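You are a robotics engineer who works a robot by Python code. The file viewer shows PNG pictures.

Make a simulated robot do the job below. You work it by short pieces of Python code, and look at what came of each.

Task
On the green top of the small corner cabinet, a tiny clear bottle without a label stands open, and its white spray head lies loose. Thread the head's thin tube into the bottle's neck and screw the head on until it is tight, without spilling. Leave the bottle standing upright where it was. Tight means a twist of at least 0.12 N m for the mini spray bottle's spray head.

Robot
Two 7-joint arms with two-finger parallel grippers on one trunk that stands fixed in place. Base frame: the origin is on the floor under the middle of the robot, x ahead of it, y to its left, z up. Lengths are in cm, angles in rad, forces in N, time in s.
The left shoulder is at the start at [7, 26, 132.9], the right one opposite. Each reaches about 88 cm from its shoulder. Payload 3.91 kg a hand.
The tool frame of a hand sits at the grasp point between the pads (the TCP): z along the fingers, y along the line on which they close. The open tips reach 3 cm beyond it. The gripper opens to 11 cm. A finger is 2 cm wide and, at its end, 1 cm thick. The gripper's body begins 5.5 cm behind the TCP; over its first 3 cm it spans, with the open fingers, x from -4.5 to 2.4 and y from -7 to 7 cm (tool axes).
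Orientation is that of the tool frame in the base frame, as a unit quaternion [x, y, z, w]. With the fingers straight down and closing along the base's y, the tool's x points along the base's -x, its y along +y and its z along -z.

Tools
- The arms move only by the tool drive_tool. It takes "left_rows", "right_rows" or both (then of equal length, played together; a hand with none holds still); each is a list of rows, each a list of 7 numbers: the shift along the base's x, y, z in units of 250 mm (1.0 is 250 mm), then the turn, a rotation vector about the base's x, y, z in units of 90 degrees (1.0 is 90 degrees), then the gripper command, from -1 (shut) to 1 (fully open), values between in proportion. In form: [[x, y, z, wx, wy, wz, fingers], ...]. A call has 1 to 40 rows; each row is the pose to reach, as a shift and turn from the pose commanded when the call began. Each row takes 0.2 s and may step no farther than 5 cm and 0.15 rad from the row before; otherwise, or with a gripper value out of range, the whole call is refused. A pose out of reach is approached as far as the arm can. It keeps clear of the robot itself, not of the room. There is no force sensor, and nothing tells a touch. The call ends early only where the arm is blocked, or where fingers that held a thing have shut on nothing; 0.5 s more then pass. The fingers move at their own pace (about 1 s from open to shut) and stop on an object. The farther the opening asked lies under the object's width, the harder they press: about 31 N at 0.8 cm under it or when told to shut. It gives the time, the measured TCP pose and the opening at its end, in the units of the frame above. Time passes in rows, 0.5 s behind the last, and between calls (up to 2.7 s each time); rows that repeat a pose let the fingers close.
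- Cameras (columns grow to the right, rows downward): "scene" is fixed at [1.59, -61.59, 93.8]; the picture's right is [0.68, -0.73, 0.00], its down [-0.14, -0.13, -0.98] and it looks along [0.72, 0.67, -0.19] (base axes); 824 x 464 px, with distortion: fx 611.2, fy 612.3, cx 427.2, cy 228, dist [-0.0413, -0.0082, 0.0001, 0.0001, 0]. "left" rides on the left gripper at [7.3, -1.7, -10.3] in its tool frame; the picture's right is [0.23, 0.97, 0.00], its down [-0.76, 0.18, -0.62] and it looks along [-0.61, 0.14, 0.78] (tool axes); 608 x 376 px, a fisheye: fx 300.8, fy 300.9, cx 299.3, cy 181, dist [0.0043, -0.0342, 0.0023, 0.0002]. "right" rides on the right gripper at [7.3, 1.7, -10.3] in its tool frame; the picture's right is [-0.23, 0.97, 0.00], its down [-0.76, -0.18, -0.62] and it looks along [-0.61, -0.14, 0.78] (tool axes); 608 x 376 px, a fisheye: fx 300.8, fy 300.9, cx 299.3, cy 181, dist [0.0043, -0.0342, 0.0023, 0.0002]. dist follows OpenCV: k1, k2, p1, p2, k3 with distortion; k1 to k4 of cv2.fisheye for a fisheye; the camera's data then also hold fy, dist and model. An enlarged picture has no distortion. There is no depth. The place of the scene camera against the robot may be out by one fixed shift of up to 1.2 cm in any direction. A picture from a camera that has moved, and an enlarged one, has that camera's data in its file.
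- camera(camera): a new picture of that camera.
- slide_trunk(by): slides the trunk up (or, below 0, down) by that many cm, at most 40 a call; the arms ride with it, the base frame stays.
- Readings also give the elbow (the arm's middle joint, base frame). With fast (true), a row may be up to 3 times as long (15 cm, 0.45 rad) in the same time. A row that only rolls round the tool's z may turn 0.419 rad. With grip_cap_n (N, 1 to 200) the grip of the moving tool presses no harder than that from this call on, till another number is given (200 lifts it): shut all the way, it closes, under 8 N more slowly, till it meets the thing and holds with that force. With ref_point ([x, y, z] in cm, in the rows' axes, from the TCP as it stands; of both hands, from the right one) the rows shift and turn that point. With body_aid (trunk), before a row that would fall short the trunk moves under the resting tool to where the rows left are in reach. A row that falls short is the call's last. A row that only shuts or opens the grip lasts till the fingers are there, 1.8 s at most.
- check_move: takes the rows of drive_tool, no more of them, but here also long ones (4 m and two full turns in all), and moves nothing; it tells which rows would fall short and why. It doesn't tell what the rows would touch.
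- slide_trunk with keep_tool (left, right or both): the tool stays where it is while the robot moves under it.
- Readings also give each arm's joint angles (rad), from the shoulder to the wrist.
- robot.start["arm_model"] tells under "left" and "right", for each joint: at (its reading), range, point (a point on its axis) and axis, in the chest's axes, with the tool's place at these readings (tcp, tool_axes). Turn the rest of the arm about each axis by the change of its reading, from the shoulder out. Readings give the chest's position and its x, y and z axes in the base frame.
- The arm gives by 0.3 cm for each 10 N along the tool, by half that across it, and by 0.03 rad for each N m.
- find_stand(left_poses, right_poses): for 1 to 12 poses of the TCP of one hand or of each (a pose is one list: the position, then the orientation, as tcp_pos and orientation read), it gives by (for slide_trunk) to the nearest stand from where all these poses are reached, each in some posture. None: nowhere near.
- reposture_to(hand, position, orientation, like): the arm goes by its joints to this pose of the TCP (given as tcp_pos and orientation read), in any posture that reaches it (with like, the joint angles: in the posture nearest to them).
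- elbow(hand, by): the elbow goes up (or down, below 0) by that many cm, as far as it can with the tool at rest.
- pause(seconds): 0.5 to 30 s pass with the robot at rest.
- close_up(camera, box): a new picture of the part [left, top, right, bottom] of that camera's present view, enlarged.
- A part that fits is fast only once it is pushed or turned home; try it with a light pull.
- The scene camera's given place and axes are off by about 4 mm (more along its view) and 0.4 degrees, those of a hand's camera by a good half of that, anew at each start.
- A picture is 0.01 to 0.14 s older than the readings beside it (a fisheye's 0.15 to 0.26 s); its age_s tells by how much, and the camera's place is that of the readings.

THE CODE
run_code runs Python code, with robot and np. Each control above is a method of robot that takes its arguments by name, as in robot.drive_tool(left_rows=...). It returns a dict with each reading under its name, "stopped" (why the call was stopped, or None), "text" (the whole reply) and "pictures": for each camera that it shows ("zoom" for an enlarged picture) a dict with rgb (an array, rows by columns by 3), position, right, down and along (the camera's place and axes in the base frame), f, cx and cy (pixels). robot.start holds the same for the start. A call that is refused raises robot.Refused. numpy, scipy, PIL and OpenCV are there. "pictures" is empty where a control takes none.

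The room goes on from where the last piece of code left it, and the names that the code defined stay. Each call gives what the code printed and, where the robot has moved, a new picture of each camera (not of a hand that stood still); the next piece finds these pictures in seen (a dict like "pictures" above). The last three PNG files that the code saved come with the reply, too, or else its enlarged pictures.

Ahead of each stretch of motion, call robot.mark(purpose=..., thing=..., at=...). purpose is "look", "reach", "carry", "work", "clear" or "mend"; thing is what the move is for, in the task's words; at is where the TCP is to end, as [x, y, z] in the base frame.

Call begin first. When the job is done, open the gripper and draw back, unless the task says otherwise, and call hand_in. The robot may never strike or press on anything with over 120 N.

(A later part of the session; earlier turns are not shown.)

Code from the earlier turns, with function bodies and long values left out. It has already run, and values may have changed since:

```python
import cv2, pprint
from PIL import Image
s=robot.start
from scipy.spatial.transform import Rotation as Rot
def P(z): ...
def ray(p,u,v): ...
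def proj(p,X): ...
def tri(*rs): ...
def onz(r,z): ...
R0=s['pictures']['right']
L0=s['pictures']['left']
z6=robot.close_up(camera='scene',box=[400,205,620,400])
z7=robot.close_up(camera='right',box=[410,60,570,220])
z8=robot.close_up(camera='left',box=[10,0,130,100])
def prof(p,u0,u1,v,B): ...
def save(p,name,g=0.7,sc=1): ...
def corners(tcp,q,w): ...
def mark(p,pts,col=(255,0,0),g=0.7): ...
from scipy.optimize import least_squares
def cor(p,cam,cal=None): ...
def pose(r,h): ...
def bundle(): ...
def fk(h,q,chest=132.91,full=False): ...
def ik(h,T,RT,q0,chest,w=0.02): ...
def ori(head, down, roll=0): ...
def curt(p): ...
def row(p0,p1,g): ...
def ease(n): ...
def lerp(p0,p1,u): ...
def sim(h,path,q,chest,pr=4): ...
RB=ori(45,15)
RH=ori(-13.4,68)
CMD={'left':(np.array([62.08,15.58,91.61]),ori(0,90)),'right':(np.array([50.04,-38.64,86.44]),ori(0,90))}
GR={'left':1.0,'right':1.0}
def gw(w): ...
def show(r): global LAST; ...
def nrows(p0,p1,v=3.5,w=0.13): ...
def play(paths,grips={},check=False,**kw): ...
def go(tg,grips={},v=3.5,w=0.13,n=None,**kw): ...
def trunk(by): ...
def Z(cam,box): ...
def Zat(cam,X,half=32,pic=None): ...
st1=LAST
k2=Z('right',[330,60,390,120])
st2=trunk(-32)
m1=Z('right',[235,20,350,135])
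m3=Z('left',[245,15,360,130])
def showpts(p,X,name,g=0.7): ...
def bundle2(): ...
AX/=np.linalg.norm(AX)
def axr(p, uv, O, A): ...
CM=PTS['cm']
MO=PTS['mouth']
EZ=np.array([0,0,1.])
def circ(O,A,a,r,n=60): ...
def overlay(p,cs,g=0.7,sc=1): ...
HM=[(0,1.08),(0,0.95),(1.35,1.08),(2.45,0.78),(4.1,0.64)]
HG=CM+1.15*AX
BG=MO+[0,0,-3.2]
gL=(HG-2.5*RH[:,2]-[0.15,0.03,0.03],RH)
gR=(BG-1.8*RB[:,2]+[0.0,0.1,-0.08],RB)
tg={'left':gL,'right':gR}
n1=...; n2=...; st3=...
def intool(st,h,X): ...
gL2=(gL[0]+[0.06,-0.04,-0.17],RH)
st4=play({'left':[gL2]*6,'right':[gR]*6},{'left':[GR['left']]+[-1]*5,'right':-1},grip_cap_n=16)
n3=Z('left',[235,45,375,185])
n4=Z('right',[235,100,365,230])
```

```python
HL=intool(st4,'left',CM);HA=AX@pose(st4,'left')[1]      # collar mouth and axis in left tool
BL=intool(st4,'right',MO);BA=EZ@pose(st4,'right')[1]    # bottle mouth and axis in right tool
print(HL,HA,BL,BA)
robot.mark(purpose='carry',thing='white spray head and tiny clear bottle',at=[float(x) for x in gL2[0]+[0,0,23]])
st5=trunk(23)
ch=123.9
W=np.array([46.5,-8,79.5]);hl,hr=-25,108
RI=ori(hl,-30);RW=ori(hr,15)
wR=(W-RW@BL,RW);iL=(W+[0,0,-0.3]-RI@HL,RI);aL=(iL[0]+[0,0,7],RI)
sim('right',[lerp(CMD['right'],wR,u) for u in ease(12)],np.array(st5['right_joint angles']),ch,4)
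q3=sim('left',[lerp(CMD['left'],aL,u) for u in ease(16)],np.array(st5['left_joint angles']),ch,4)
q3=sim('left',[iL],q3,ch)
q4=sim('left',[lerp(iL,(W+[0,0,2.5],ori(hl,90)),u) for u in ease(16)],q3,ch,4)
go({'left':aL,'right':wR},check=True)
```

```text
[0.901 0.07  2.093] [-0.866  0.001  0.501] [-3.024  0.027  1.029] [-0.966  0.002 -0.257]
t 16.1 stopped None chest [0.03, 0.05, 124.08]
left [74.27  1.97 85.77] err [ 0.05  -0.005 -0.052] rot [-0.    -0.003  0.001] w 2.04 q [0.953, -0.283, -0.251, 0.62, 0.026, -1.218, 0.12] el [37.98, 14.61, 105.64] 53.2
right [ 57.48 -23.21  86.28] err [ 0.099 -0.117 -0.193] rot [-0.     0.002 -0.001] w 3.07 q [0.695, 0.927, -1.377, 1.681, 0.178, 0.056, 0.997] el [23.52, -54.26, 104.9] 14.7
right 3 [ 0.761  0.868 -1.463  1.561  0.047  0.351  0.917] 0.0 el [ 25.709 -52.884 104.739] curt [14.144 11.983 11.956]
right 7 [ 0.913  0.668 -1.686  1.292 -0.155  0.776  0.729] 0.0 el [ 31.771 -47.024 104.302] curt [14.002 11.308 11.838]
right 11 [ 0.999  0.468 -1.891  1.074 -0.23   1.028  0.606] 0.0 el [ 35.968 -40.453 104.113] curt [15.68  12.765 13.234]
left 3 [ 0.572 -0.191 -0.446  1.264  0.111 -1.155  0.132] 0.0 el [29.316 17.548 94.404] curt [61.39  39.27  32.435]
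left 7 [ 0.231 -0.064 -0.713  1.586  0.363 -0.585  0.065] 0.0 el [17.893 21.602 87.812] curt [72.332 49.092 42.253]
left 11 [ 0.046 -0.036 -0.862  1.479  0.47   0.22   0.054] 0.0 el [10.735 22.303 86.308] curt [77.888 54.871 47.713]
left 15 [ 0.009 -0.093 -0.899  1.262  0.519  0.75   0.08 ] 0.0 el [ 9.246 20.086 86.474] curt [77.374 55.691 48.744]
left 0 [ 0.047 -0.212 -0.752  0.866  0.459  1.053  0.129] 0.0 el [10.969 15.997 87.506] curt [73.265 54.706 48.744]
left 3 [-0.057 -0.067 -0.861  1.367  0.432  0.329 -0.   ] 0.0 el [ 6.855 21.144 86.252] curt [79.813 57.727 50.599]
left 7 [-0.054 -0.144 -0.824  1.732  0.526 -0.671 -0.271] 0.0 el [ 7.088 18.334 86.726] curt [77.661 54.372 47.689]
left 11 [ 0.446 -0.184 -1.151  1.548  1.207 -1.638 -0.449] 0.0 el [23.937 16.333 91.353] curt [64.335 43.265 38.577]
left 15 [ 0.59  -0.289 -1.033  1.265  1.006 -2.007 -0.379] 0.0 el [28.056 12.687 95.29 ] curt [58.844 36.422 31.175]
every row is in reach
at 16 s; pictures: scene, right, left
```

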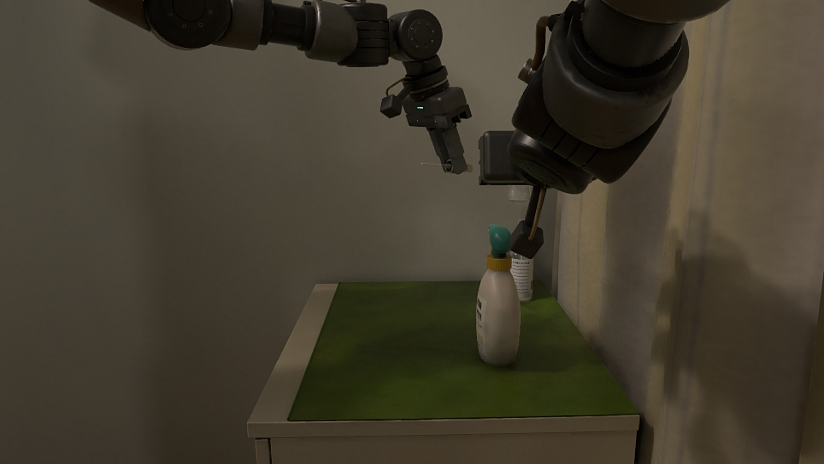

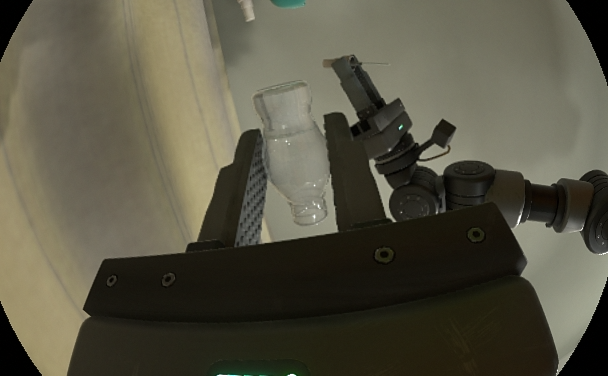

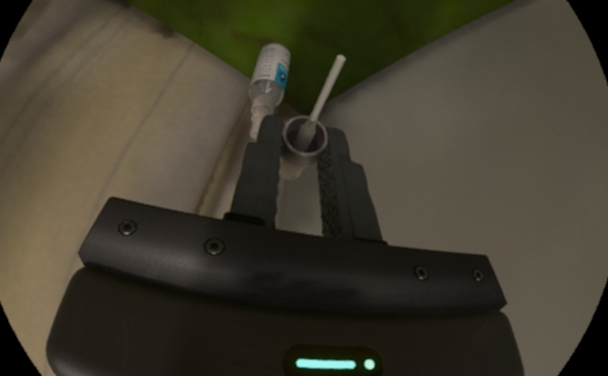

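```python
def world(st,h,p,a=None):
    t,R=pose(st,h);return (t+R@p) if a is None else (t+R@p,R@a)
HM=[(0,1.08),(1.35,1.08),(2.7,0.79),(4.55,0.62),(-5.27,0.15)]
BM=[(0,0.89),(-1.2,0.98),(-3.2,1.59),(-6.8,1.1)]
O,A=world(st5,'left',HL,HA)
p1=Zat('scene',O,25);p2=Zat('right',O,42)
Image.fromarray(overlay(p1,[circ(O,A,*c) for c in HM])).save('a.png');Image.fromarray(overlay(p2,[circ(O,A,*c) for c in HM])).save('b.png')
def box(x,y,z,d=0.7): return np.stack(np.meshgrid(*[np.linspace(a,b,int((b-a)/d)+2) for a,b in (x,y,z)]),-1).reshape(-1,3)
def handpts(h,w):
    sy=1 if h=='right' else -1
    return np.vstack([box((-4.5,2.4),(-7,7),(-12,-5.5),1),box((-4,4),(-4,4),(-23,-12),1.5),box((5.3,10),(sy*1.9-2,sy*1.9+2),(-14,-8.8),1),box((-1,1),(w/2,w/2+1.4),(-5.5,3),.5),box((-1,1),(-w/2-1.4,-w/2),(-5.5,3),.5)])
from scipy.spatial import cKDTree
def T3(*o): return tri(*[ray(cor(P(z),P(z)['cam']),*uv) for z,uv in o])[0]
SC=T3((z6,(384,135)),(z7,(291,387)),(z8,(279,482)));SB=T3((z7,(280,405)),(z8,(167,452)));SN=T3((z6,(369,52)),(z7,(403,467)),(z8,(293,541)));print(SC,SB,SN)
e1=np.array([np.cos(.88),np.sin(.88),0]);e2=np.cross(EZ,e1);Ms=np.stack([e1,e2,EZ])
STN=np.vstack([box((-4.6,4.6),(-3,3),(59.6,72)),box((-3.6,4.8),(-1.8,1.8),(72,78))])@Ms+[SC[0],SC[1],0];tree=cKDTree(STN)
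BP=np.vstack([circ(BL,BA,a,r,16) for a,r in [(0,.9),(-1.3,1),(-2.1,1.35),(-3.2,1.6),(-4,1.55),(-5.3,1.15),(-6.8,1.3)]])
HP=np.vstack([circ(HL,HA,a,r,12) for a,r in HM+[(-2,.2),(-3.5,.2)]])
def tf(p,X): return X@p[1].T+p[0]
hR=np.vstack([handpts('right',3.1),BP]);hL=handpts('left',2.1)
for u in np.linspace(0,1,11):
    a=tf(lerp(CMD['right'],wR,u),hR);b=tf(lerp(CMD['left'],aL,u),np.vstack([hL,HP]))
    print(round(u,1),'R-stain %.1f L-stain %.1f L-R %.1f'%(tree.query(a)[0].min(),tree.query(b)[0].min(),cKDTree(a).query(b)[0].min()),a[:,2].min().round(1),b[:,2].min().round(1))
b=tf(iL,hL);print('inserted',cKDTree(a).query(b)[0].min(),b[:,2].min())
```

```text
[ 63.469 -15.795  73.137] [ 62.164 -18.461  76.041] [ 65.944 -12.822  77.04 ]
0.0 R-stain 5.2 L-stain 14.3 L-R 18.8 79.1 82.3
0.1 R-stain 4.2 L-stain 12.2 L-R 16.1 78.1 82.5
0.2 R-stain 3.5 L-stain 10.4 L-R 13.5 77.2 82.5
0.3 R-stain 3.7 L-stain 9.1 L-R 11.1 76.2 81.8
0.4 R-stain 4.2 L-stain 8.5 L-R 8.8 75.2 81.2
0.5 R-stain 5.2 L-stain 9.0 L-R 6.8 74.3 79.3
0.6 R-stain 5.2 L-stain 10.4 L-R 5.2 73.3 77.4
0.7 R-stain 3.7 L-stain 11.9 L-R 4.4 72.4 75.7
0.8 R-stain 3.1 L-stain 13.6 L-R 3.6 71.4 73.5
0.9 R-stain 3.2 L-stain 15.3 L-R 1.6 70.4 71.7
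1.0 R-stain 2.7 L-stain 16.4 L-R 1.6 69.5 70.3
inserted 0.1380203978109991 63.273982494931374
at 16 s; pictures: a.png, b.png
```

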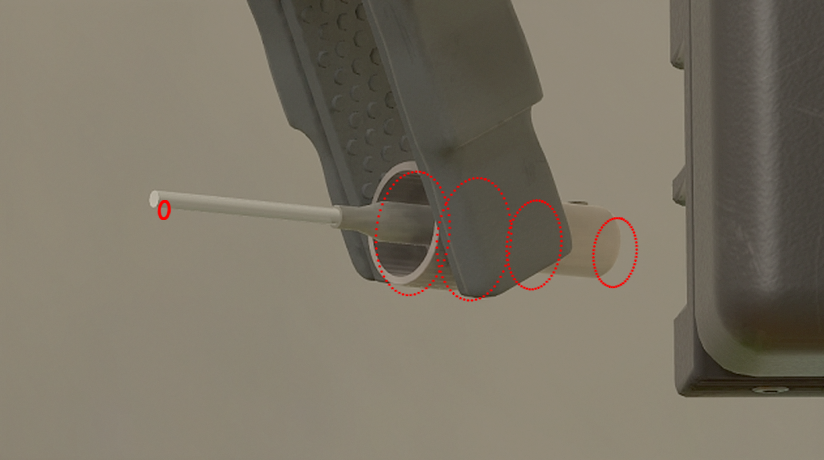

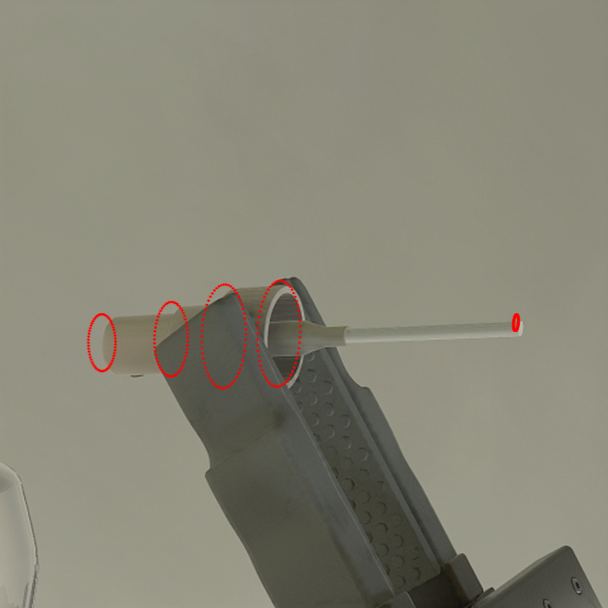

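```python
for W,hl,hr in (([46.5,-6,83],-60,108),([47,-5,83],-65,108),([46.5,-7,82],-55,110)):
    W=np.array(W,float);print(W,hl,hr)
    RI=ori(hl,-30);RW=ori(hr,15)
    wR=(W-RW@BL,RW);iL=(W+[0,0,-0.4]-RI@HL,RI);aL=(iL[0]+[0,0,7.2],RI)
    sim('right',[lerp(CMD['right'],wR,u) for u in ease(12)],np.array(st5['right_joint angles']),ch,12)
    q3=sim('left',[lerp(CMD['left'],aL,u) for u in ease(16)],np.array(st5['left_joint angles']),ch,16)
    q3=sim('left',[iL],q3,ch)
    q4=sim('left',[lerp(iL,(W+[0,0,2.5],ori(hl,90)),u) for u in ease(16)],q3,ch,16)
    o=[]
    for u in np.linspace(0,1,11):
        a=tf(lerp(CMD['right'],wR,u),hR);b=tf(lerp(CMD['left'],aL,u),np.vstack([hL,HP]))
        o.append((tree.query(a)[0].min(),tree.query(b)[0].min(),cKDTree(a).query(b)[0].min()))
    print(np.array(o).T.round(1))
    b=tf(iL,hL);print('inserted',cKDTree(tf(wR,handpts('right',3.1))).query(b)[0].min(),cKDTree(tf(wR,BP)).query(b)[0].min(),b[:,2].min())
    play({'left':[aL,iL],'right':[wR,wR]},check=True)
```

```text
[46.5 -6.  83. ] -60 108
right 11 [ 1.038  0.502 -1.832  1.217 -0.287  0.929  0.635] 0.0 el [ 36.396 -41.572 105.653] curt [14.587 13.474 14.648]
left 15 [ 0.049 -0.154 -0.065  1.332 -1.089  0.486 -0.264] 0.0 el [11.915 20.008 86.745] curt [75.432 57.868 50.689]
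left 0 [ 0.183 -0.053 -0.283  0.935 -1.039  0.807 -0.443] 0.0 el [16.775 23.145 87.337] curt [74.214 56.997 50.689]
left 15 [ 1.336 -0.165 -1.65   1.283 -1.466 -0.211  1.97 ] 0.0 el [ 42.73   16.785 115.104] curt [51.367 31.599 32.591]
[[ 5.2  4.4  3.9  4.3  5.4  6.5  5.6  4.4  4.2  4.2  3.9]
 [14.3 12.5 11.1 10.3 10.4 11.5 12.7 14.2 16.  17.4 18.6]
 [18.8 16.6 14.6 12.8 11.3  9.7  7.4  5.8  4.   1.9  1.7]]
inserted 0.7268668372157325 0.16229542947454065 66.67398249493135
every row is in reach
[47. -5. 83.] -65 108
right 11 [ 1.039  0.475 -1.83   1.193 -0.284  0.929  0.645] 0.0 el [ 36.769 -40.649 105.495] curt [14.975 13.848 15.001]
left 15 [ 0.128 -0.184  0.091  1.22  -1.324  0.411 -0.318] 0.0 el [14.801 19.392 87.351] curt [72.956 57.392 50.557]
left 0 [ 0.285 -0.032 -0.276  0.78  -1.214  0.829 -0.531] 0.0 el [20.454 23.955 88.471] curt [72.185 56.141 50.557]
left 15 [ 1.337 -0.139 -1.647  1.298 -1.466 -0.211  1.871] 0.0 el [ 42.963  17.739 115.105] curt [51.876 31.966 32.945]
[[ 5.2  4.3  3.8  4.2  5.4  6.5  5.1  4.1  4.1  4.   3.8]
 [14.3 12.6 11.3 10.6 10.7 11.7 12.8 14.3 16.  17.6 18.8]
 [18.8 16.7 14.8 13.1 11.6  9.6  7.4  5.8  4.   1.9  1.7]]
inserted 0.8633777546467769 0.22138119155289007 66.67398249493137
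every row is in reach
[46.5 -7.  82. ] -55 110
right 11 [ 1.046  0.478 -1.88   1.147 -0.278  1.004  0.611] 0.0 el [ 36.768 -40.79  105.606] curt [14.877 12.829 13.634]
left 15 [ 0.016 -0.111 -0.235  1.353 -0.835  0.576 -0.232] 0.0 el [10.594 21.12  86.43 ] curt [77.152 57.731 50.33 ]
left 0 [ 0.144 -0.051 -0.402  0.975 -0.789  0.88  -0.35 ] 0.0 el [15.222 22.888 86.977] curt [75.13  56.949 50.33 ]
left 15 [ 0.432 -0.337 -0.621  1.469 -0.001 -2.007 -0.263] 0.1 el [23.973 11.819 93.076] curt [61.118 38.893 31.903]
[[ 5.2  4.3  3.8  4.1  5.1  6.   5.4  3.9  3.5  3.4  2.9]
 [14.3 12.4 10.8  9.9  9.8 10.7 11.9 13.6 15.3 16.6 17.6]
 [18.8 16.5 14.5 12.6 10.9  9.5  7.3  5.9  3.8  1.8  1.7]]
inserted 0.6477256605306196 0.13897353888605718 65.67398249493137
every row is in reach
at 16 s; pictures: scene
```

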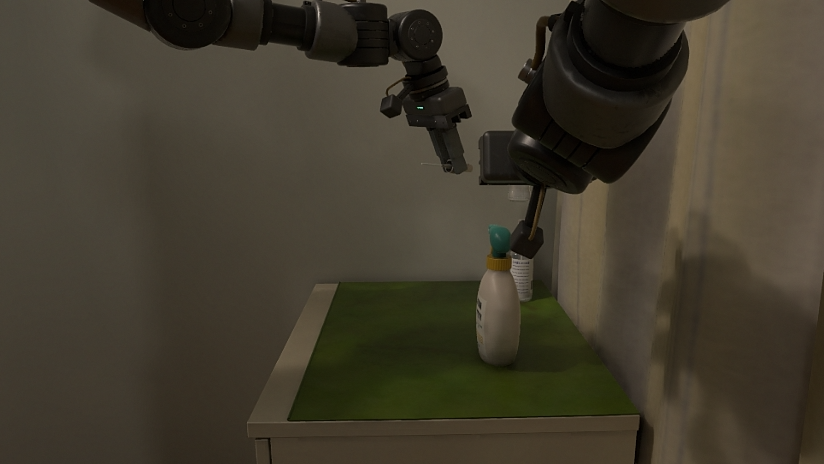

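```python
W=np.array([46.5,-6,83.]);hl,hr=-60,108
RI=ori(hl,-30);RW=ori(hr,15)
wR=(W-RW@BL,RW);aL=(W+[0,0,6.6]-RI@HL,RI)
robot.mark(purpose='carry',thing='white spray head and tiny clear bottle',at=[float(x) for x in aL[0]])
st6=go({'left':aL,'right':wR})
def look3(st,off=0.,hs=45,hh=45):
    O,A=world(st,'left',HL,HA);M,B=world(st,'right',BL,BA)
    print('collar',O,A,'mouth',M,B)
    ps=[Zat('scene',M+EZ*off,hs),Zat('right',M+EZ*off*.3,hh),Zat('left',M+EZ*off,hh)]
    return ps,[circ(O,A,*c) for c in HM]+[circ(M,B,*c) for c in BM]
ps6,cs=look3(st6,1.0,75,55)
Image.fromarray(overlay(ps6[0],cs,sc=1.5)).save('a.png');Image.fromarray(np.hstack([overlay(p,cs) for p in ps6[1:]])).save('b.png')
```

```text
t 21.4 stopped None chest [0.14, -0.11, 123.81]
left [45.3  -4.09 89.36] err [-0.008 -0.015  0.026] rot [-0.002  0.001 -0.001] w 2.04 q [0.089, 0.084, -0.536, 1.436, -0.483, 0.67, 0.07] el [13.07, 27.58, 86.11] 80.0
right [47.16 -7.82 80.4 ] err [ 0.085 -0.139  0.054] rot [0.001 0.005 0.003] w 3.07 q [1.028, 0.506, -1.787, 1.215, -0.354, 0.929, 0.595] el [36.02, -41.91, 105.38] 14.6
collar [46.491 -6.015 89.629] [0.002 0.002 1.   ] mouth [46.594 -6.143 83.059] [0.004 0.    1.   ]
at 21 s; pictures: scene, right, left, a.png, b.png
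```

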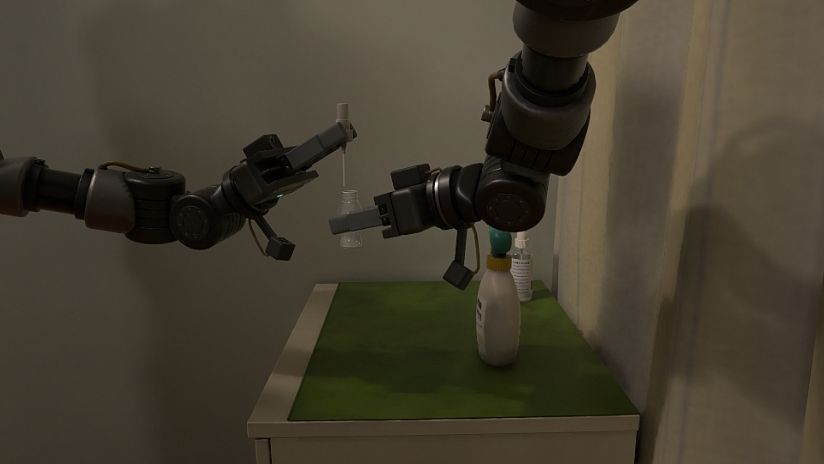

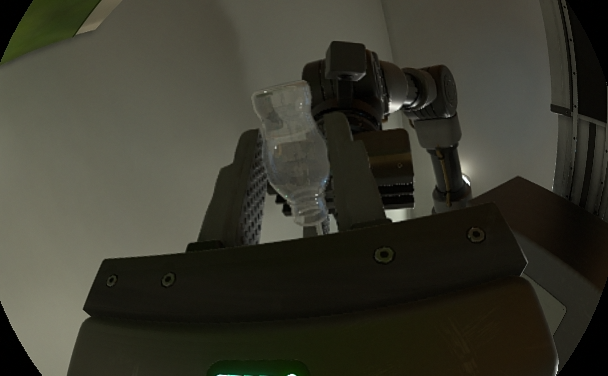

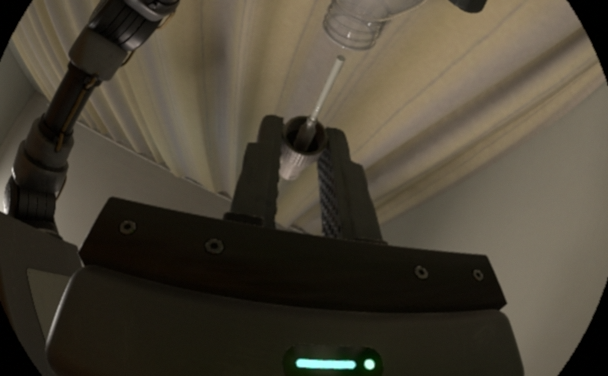

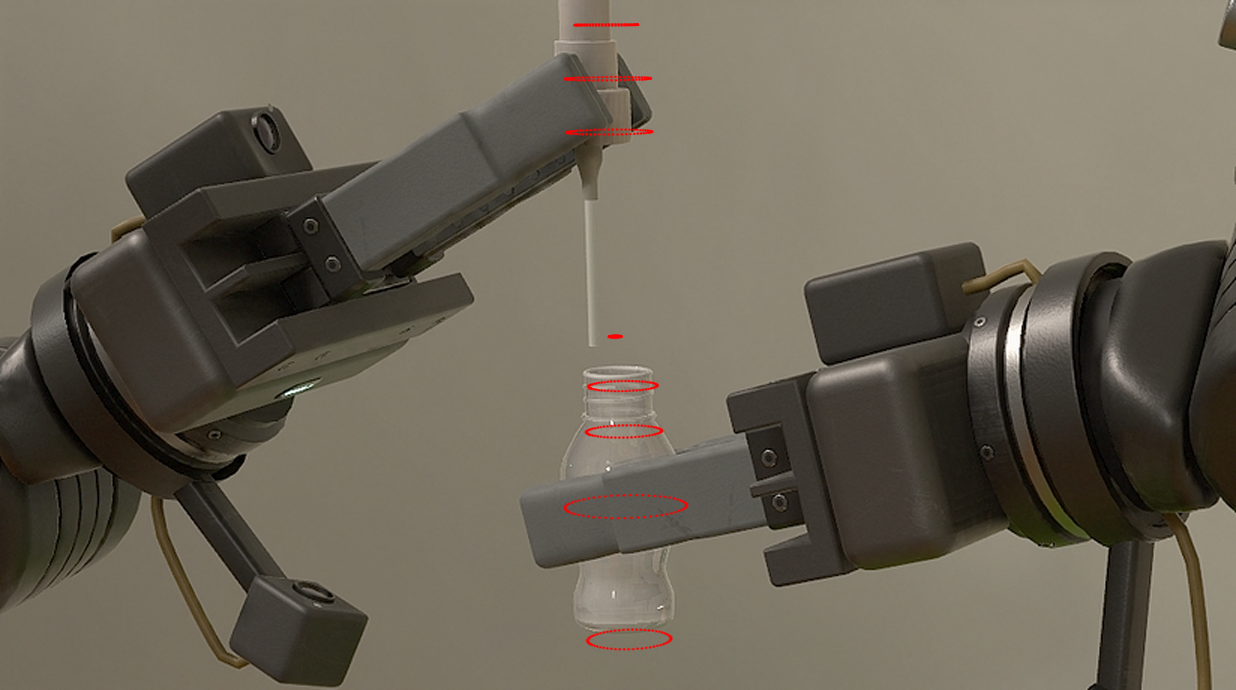

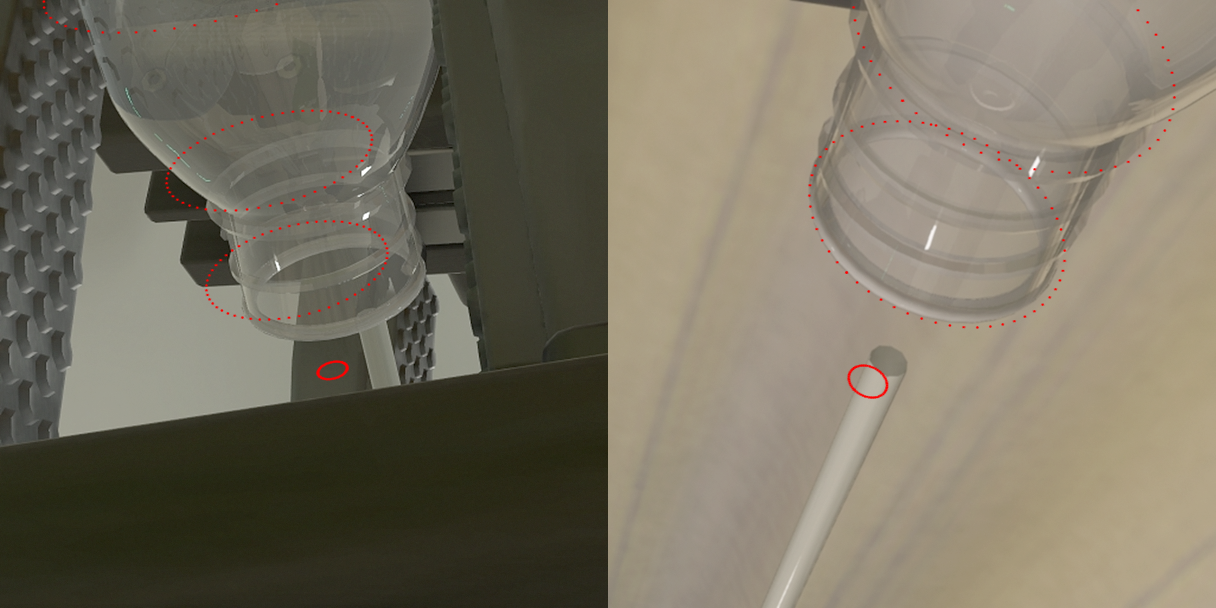

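```python
def rel(st,h,p):
    t,R=pose(st,h);M=np.stack([p['right'],p['down'],p['along']],1)
    return R.T@(p['position']-t),R.T@M,R,t
LST={'right':[(s,R0),(st1,k2),(st2,m1),(st3,n2),(st4,n4),(st5,p2),(st6,ps6[1])],'left':[(s,L0),(st2,m3),(st3,n1),(st4,n3),(st6,ps6[2])]}
for h,l in LST.items():
    M0=rel(l[0][0],h,l[0][1])[1]
    A_=[];b_=[]
    for st,p in l:
        c,M,R,t=rel(st,h,p);print(h,c,np.degrees(Rot.from_matrix(M@M0.T).as_rotvec()),'world off',p['position']-t-R@np.array([7.3,1.7 if h=='right' else -1.7,-10.3]))
        A_.append(np.hstack([R,np.eye(3)]));b_.append(p['position']-t)
    print(np.linalg.lstsq(np.vstack(A_),np.concatenate(b_),rcond=None)[:2])
```

```text
right [  7.129   1.61  -10.524] [-0. -0.  0.] world off [ 0.171 -0.09   0.225]
right [  7.287   1.655 -10.517] [-0.137 -0.04  -0.125] world off [-0.114 -0.177  0.068]
right [  7.257   1.538 -10.451] [ 0.001 -0.197 -0.118] world off [ 0.019 -0.21   0.08 ]
right [  7.347   1.589 -10.189] [ 0.132 -0.301 -0.091] world off [ 0.146 -0.011 -0.074]
right [  7.405   1.716 -10.312] [-0.09  -0.171 -0.014] world off [-0.038 -0.016 -0.099]
right [  7.259   1.591 -10.437] [-0.002 -0.216 -0.008] world off [-0.009 -0.163  0.075]
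right [  7.293   1.919 -10.376] [-0.027 -0.096 -0.133] world off [-0.185 -0.136  0.027]
(array([  7.341,   1.839, -10.292,   0.095,  -0.197,   0.08 ]), array([0.181]))
left [  6.96   -1.75  -10.196] [-0.  0.  0.] world off [ 0.339 -0.05  -0.105]
left [  7.271  -1.82  -10.272] [-0.094 -0.     0.131] world off [ 0.009 -0.125 -0.015]
left [  7.159  -1.748 -10.281] [ 0.027 -0.075  0.158] world off [ 0.124 -0.078  0.036]
left [  7.156  -1.746 -10.291] [ 0.084 -0.11   0.073] world off [ 0.122 -0.076  0.046]
left [  7.264  -1.638 -10.332] [-0.03   0.014  0.003] world off [0.03  0.071 0.015]
(array([  7.172,  -1.744, -10.364,   0.07 ,  -0.02 ,  -0.097]), array([0.056]))
at 21 s; pictures: none, as the robot has not moved
```

```python
def enh(p,sc=1,lo=0.5,hi=99.7):
    a=p['rgb'].astype(float);l,h=np.percentile(a,[lo,hi]);a=np.clip((a-l)/(h-l),0,1)**0.9
    im=(a*255).astype(np.uint8)
    return cv2.resize(im,None,fx=sc,fy=sc,interpolation=cv2.INTER_CUBIC) if sc!=1 else im
q6s=Z('scene',[300,165,400,221]);q6r=Z('right',[225,70,385,240]);q6l=Z('left',[250,0,420,185])
Image.fromarray(enh(q6s)).save('a.png');Image.fromarray(enh(q6r)).save('b.png');Image.fromarray(enh(q6l)).save('c.png')
```

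```text
at 21 s; pictures: a.png, b.png, c.png
```

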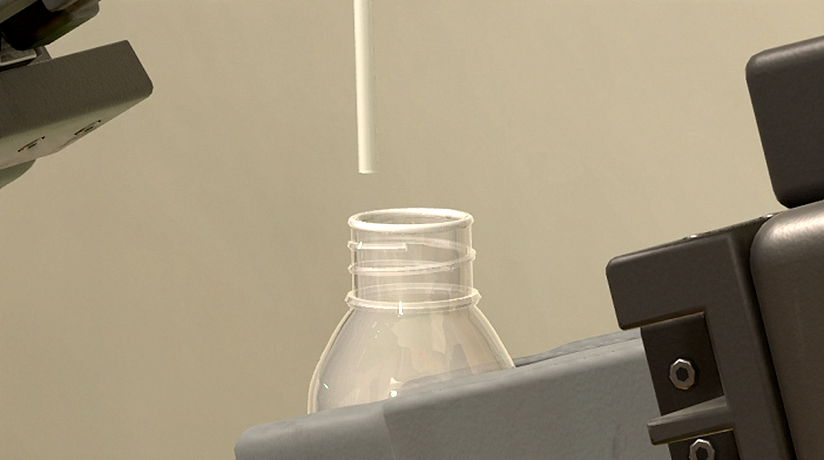

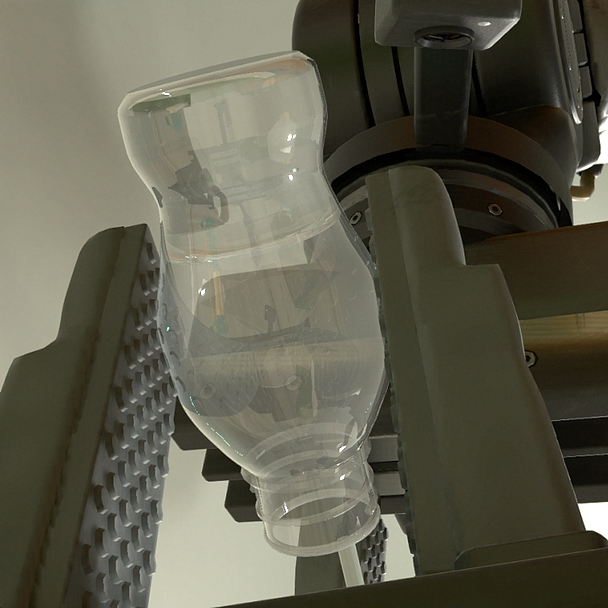

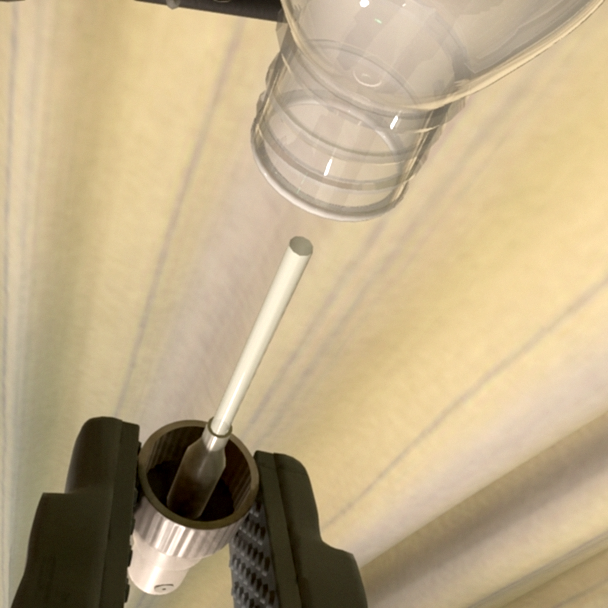

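```python
def fit(st,obs,head=None,bot=None,sa=0.02):
    O0,A0=head or world(st,'left',HL,HA);M0,B0=bot or world(st,'right',BL,BA)
    cams=['scene','left','right']
    RY=[(p['cam'],ob,ty,par,ray(cor(p,p['cam']),*uv),p['f']) for p,ob,ty,par,uvs in obs for uv in uvs]
    def un(x):
        A=A0+[x[3],x[4],0];B=B0+[x[8],x[9],0]
        return {'h':(O0+x[:3],A/np.linalg.norm(A)),'b':(M0+x[5:8],B/np.linalg.norm(B))},dict(zip(cams,x[10:].reshape(3,3)))
    def res(x):
        ob_,T=un(x);r=[]
        for c,ob,ty,par,(o,d),f in RY:
            O,A=ob_[ob];o=o+T[c];sg=np.hypot(np.linalg.norm(O-o)/f,0.01)
            if ty=='pt': r+=list(np.cross(O+A*par-o,d)/sg)
            elif ty=='sil':
                n=np.cross(d,A);n/=np.linalg.norm(n);v=(O-o)@n;r.append((abs(v)-par if par else v)/sg)
            elif ty=='ring':
                C=O+A*par[0];X=o+d*((C-o)@A)/(d@A);e=X-C;rr=np.linalg.norm(e);e/=rr
                n=np.cross(np.cross(A,e),d);n/=np.linalg.norm(n);r.append((rr-par[1])*abs(e@n)/sg)
        return np.r_[r,x[:3]/0.4,x[3:5]/sa,x[5:8]/0.4,x[8:10]/0.02,x[10:]/0.25]
    o=least_squares(res,np.zeros(19));ob_,T=un(o.x);C=np.linalg.inv(o.jac.T@o.jac)
    (O,A),(M,B)=ob_['h'],ob_['b']
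    J=np.zeros((3,19));J[:,:3]=np.eye(3);J[:,5:8]=-np.eye(3)
    print('cost %.1f'%o.cost,'n',len(o.fun)-19,'max',np.abs(o.fun).max().round(1),{k:v for k,v in T.items()})
    print('collar',O,A,'mouth',M,B);print('collar-mouth',O-M,'sd',np.sqrt(np.diag(J@C@J.T)),'axis sd',np.sqrt(np.diag(C))[[3,4,8,9]])
    return O,A,M,B
HOBS=lambda p:[(p,'h','pt',-5.27,[(301,246)]),(p,'h','pt',-1.47,[(219.5,427)]),(p,'h','ring',(0,1.08),[(185,420),(138,465),(210,528),(259,485),(150,501),(154,431),(244,516),(244,445)])]
obs=HOBS(q6l)+[(q6s,'h','pt',-5.27,[(368.5,172)]),(q6s,'h','sil',0,[(364,5)]),(q6s,'b','pt',-0.05,[(411,220)]),(q6s,'b','pt',-1.2,[(413.5,298)]),
(ps6[0],'h','sil',0,[(584.5/1.5,10/1.5)]),(ps6[0],'b','sil',0,[(624/1.5,605/1.5)]),
(q6l,'b','ring',(-0.05,0.89),[(252,142),(262,173),(300,208),(350,221),(385,213),(406,190)]),
(q6r,'b','ring',(-0.05,0.89),[(266,535),(280,551),(305,556),(340,550),(370,532),(380,510)]),(q6r,'h','sil',0,[(352,572)]),
(q6r,'b','sil',1.31,[(121,130),(324,90)]),(q6r,'b','sil',1.11,[(160,212),(323,172)])]
O,A,M,B=fit(st6,obs);print('tip-mouth',O-5.27*A-M)
```

```text
cost 6.1 n 43 max 1.2 {'scene': array([ 0.102, -0.145, -0.06 ]), 'left': array([-0.258,  0.113,  0.018]), 'right': array([ 0.273, -0.004,  0.031])}
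collar [46.225 -5.772 89.316] [0.003 0.004 1.   ] mouth [46.563 -6.292 83.4  ] [0.001 0.001 1.   ]
collar-mouth [-0.338  0.519  5.915] sd [0.017 0.018 0.018] axis sd [0.004 0.004 0.003 0.008]
tip-mouth [-0.355  0.497  0.645]
at 21 s; pictures: none, as the robot has not moved
```

```python
BL0,BA0=BL.copy(),BA.copy()
HL=intool(st6,'left',O);HA=A@pose(st6,'left')[1];BL=intool(st6,'right',M);BA=B@pose(st6,'right')[1]
p0=CMD['left'][0];dxy=np.array([0.34,-0.515,0])
path=[(p0+dxy*u+[0,0,dz],RI) for u,dz in [(0.5,0),(0.9,-0.1),(1,-0.3),(1,-0.7),(1,-1.3),(1,-2.0),(1,-2.8),(1,-3.6),(1,-4.3),(1,-4.85),(1,-5.2),(1,-5.35)]]
robot.mark(purpose='work',thing="head's thin tube into the bottle's neck",at=[float(x) for x in path[-1][0]])
st7=play({'left':path})
def snap3(st,off=0.3):
    M,B=world(st,'right',BL,BA)
    ps=[Zat('scene',M+EZ*off,28),Zat('right',M,35),Zat('left',M+EZ*off,45)]
    for p,n in zip(ps,'abc'): Image.fromarray(enh(p)).save(n+'.png')
    return ps
ps7=snap3(st7)
```

```text
t 23.9 stopped None chest [0.14, -0.11, 123.81]
left [45.67 -4.65 83.99] err [ 0.022 -0.06   0.006] rot [-0.002  0.001 -0.001] w 2.04 q [0.155, 0.066, -0.606, 1.18, -0.48, 0.857, -0.007] el [15.42, 26.84, 86.88] 77.8
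right [47.17 -7.83 80.4 ] err [ 0.095 -0.149  0.054] rot [0.001 0.005 0.003] w 3.07 q [1.028, 0.506, -1.787, 1.215, -0.354, 0.929, 0.595] el [35.99, -41.5, 105.19] 14.9
at 24 s; pictures: scene, left, a.png, b.png, c.png
```

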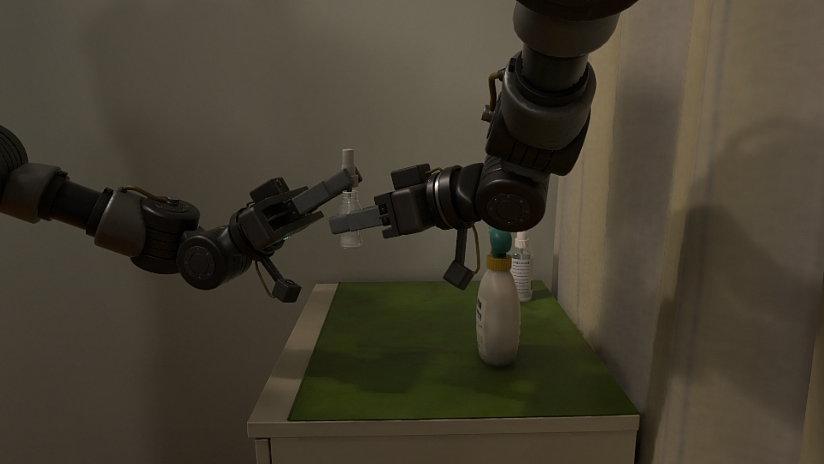

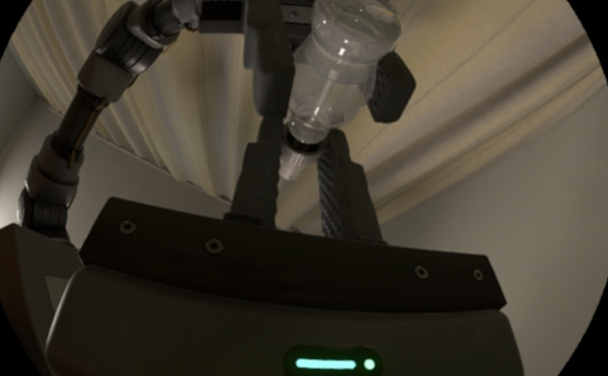

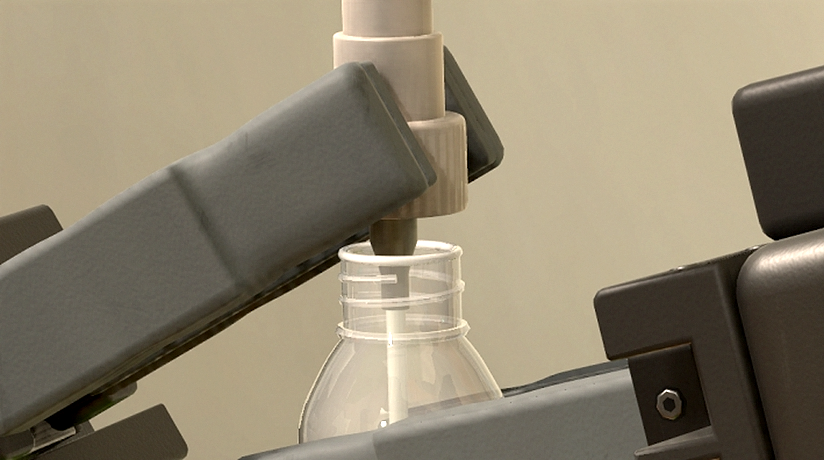

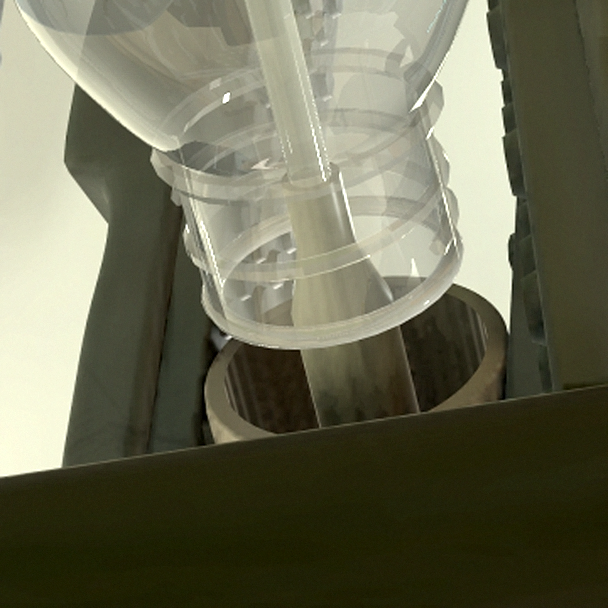

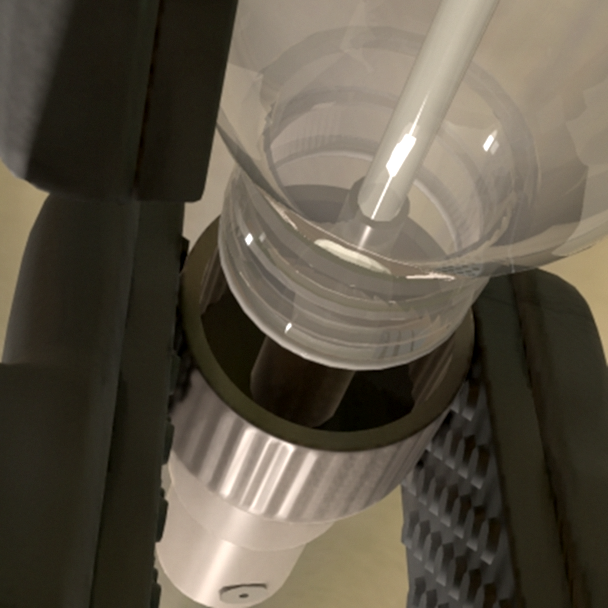

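```python
a,b,c=ps7
obs=[(a,'h','sil',0,[(386.5,15),(388,50),(393.5,232),(397.5,400)]),(a,'h','pt',-1.47,[(395.5,308)]),(a,'h','ring',(0,1.08),[(400,219),(440,216),(467,208)]),
(a,'b','pt',-0.05,[(400,253)]),(a,'b','pt',-1.2,[(402.5,331)]),
(b,'h','ring',(0,1.08),[(204,397),(214,358),(510,345),(497,310),(460,286),(410,276)]),(b,'h','pt',-1.47,[(311,179)]),(b,'h','sil',0,[(364,400)]),
(b,'b','ring',(-0.05,0.89),[(203,305),(225,335),(290,350),(360,342),(425,310),(463,262)]),
(c,'h','ring',(0,1.08),[(181,295),(200,369),(255,427),(350,450),(430,425),(474,340),(215,218)]),(c,'h','pt',-1.47,[(379,203)]),
(c,'b','ring',(-0.05,0.89),[(219,240),(232,290),(275,342),(365,370),(430,352),(466,312)])]
O,A,M,B=fit(st7,obs)
cs=[circ(O,A,*k) for k in HM+[(0,0.95)]]+[circ(M,B,*k) for k in [(-0.05,0.89),(-1.2,0.98)]]
Image.fromarray(np.hstack([overlay(p,cs) for p in ps7[1:]])).save('b.png');Image.fromarray(overlay(a,cs)).save('a.png')
```

```text
cost 20.4 n 48 max 2.0 {'scene': array([ 0.066, -0.189, -0.018]), 'left': array([-0.308,  0.19 ,  0.069]), 'right': array([ 0.26 , -0.064, -0.084])}
collar [46.548 -6.196 84.043] [0.001 0.    1.   ] mouth [46.572 -6.277 83.389] [ 0.008 -0.018  1.   ]
collar-mouth [-0.024  0.081  0.654] sd [0.008 0.011 0.01 ] axis sd [0.004 0.005 0.012 0.014]
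at 24 s; pictures: b.png, a.png
```

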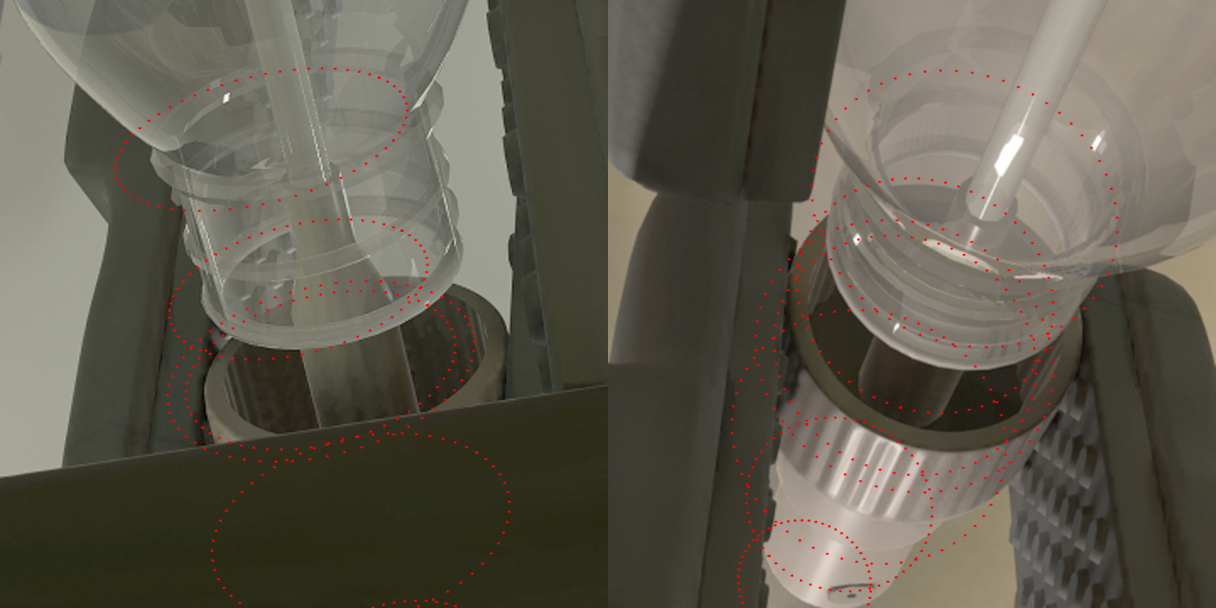

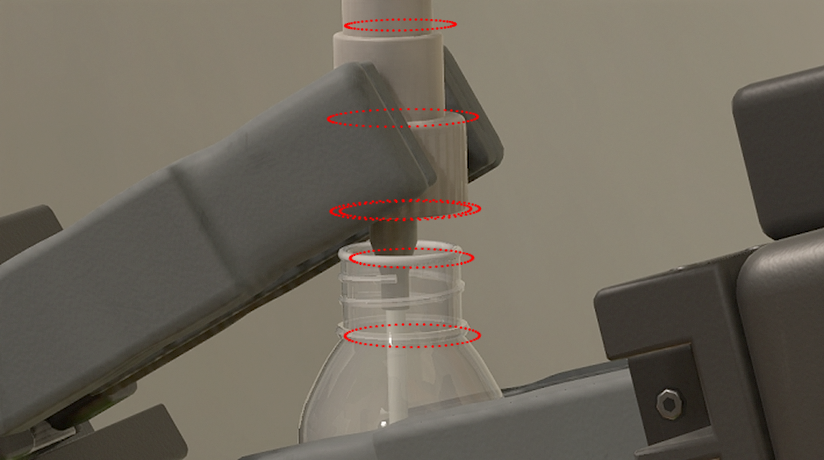

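```python
p0=CMD['left'][0];dxy=np.array([0.03,-0.085,0])
path=[(p0+dxy*u+[0,0,dz],RI) for u,dz in [(0.8,-0.15),(1,-0.35),(1,-0.55),(1,-0.75),(1,-0.95),(1,-1.1),(1,-1.2)]]
robot.mark(purpose='work',thing="spray head onto the bottle's neck",at=[float(x) for x in path[-1][0]])
st8=play({'left':path})
ps8=snap3(st8)
```

```text
t 25.8 stopped None chest [0.15, -0.11, 123.81]
left [45.76 -4.61 83.08] err [0.082 0.065 0.296] rot [-0.01  -0.003 -0.   ] w 2.04 q [0.176, 0.059, -0.625, 1.117, -0.478, 0.908, -0.021] el [15.82, 26.34, 86.99] 77.1
right [47.08 -7.82 80.25] err [ 0.005 -0.139 -0.096] rot [-0.006 -0.002 -0.002] w 3.07 q [1.028, 0.508, -1.791, 1.216, -0.354, 0.922, 0.592] el [36.12, -41.77, 105.6] 14.6
at 26 s; pictures: scene, left, a.png, b.png, c.png
```

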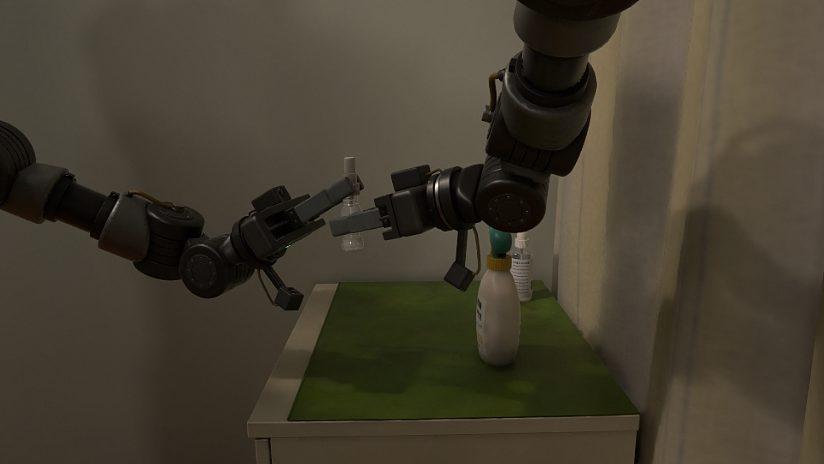

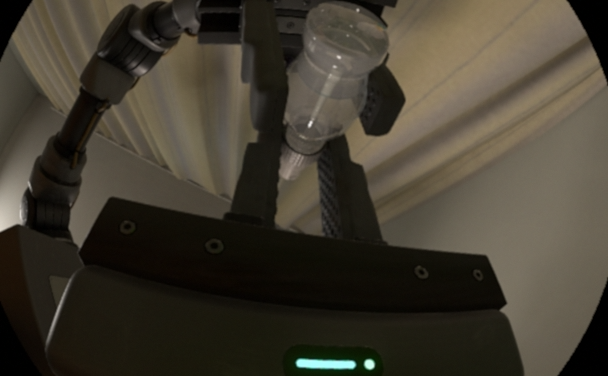

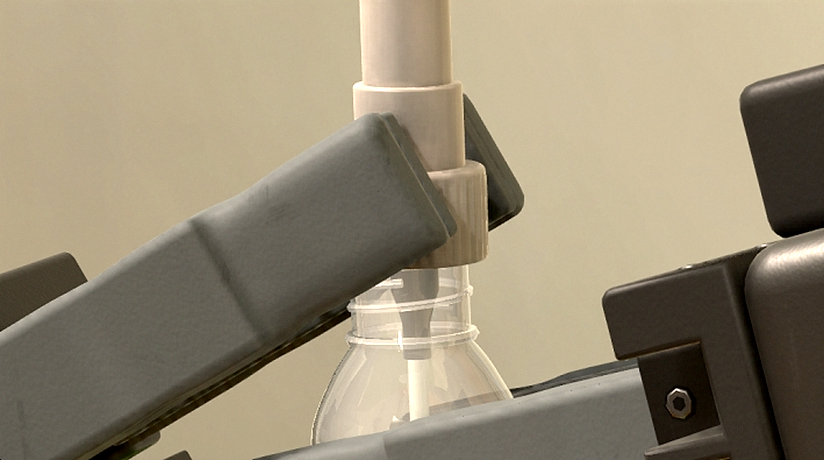

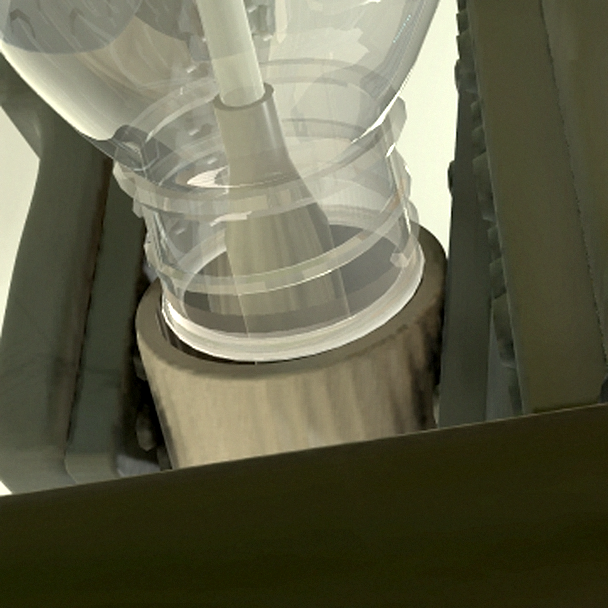

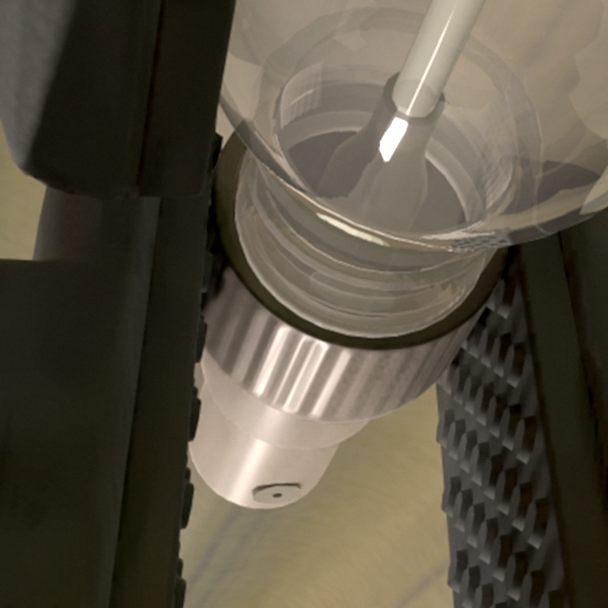

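```python
a,b,c=ps8
obs=[(a,'h','sil',0,[(404,10),(408,100),(415,290),(419,400)]),(a,'h','pt',-1.47,[(417.5,358)]),(a,'h','ring',(0,1.08),[(415,269),(460,266),(488,257)]),
(a,'b','sil',0,[(411,322)]),(a,'b','pt',-1.2,[(412.5,337)]),
(b,'h','ring',(0,1.08),[(134,325),(145,290),(445,265),(430,237),(165,362),(240,377),(340,358),(410,320)]),(b,'h','pt',-1.47,[(243.5,97)]),(b,'h','sil',0,[(284,280)]),
(b,'b','ring',(-0.05,0.89),[(163,315),(190,346),(255,361),(320,352),(385,320),(422,270)]),(b,'b','pt',-1.2,[(260,140)]),
(c,'h','ring',(0,1.08),[(213,200),(230,266),(282,321),(375,350),(455,327),(505,258)]),(c,'h','pt',-1.47,[(415,96)]),
(c,'b','ring',(-0.05,0.89),[(235,210),(250,262),(295,312),(378,338),(440,320),(480,278)])]
O,A,M,B=fit(st8,obs)
M_=world(st8,'right',BL)
x1=Zat('right',M_,22);x2=Zat('left',M_,28);x3=Zat('scene',M_,55)
Image.fromarray(np.hstack([enh(x1),enh(x2)])).save('a.png');Image.fromarray(enh(x3)).save('b.png')
```

```text
cost 18.2 n 50 max 1.8 {'scene': array([ 0.178, -0.085,  0.014]), 'left': array([-0.328,  0.331,  0.091]), 'right': array([ 0.11 , -0.224, -0.102])}
collar [46.645 -6.351 83.1  ] [-0.002  0.01   1.   ] mouth [46.609 -6.265 83.181] [0.01  0.042 0.999]
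collar-mouth [ 0.036 -0.086 -0.082] sd [0.009 0.013 0.01 ] axis sd [0.004 0.005 0.01  0.015]
at 26 s; pictures: a.png, b.png
```

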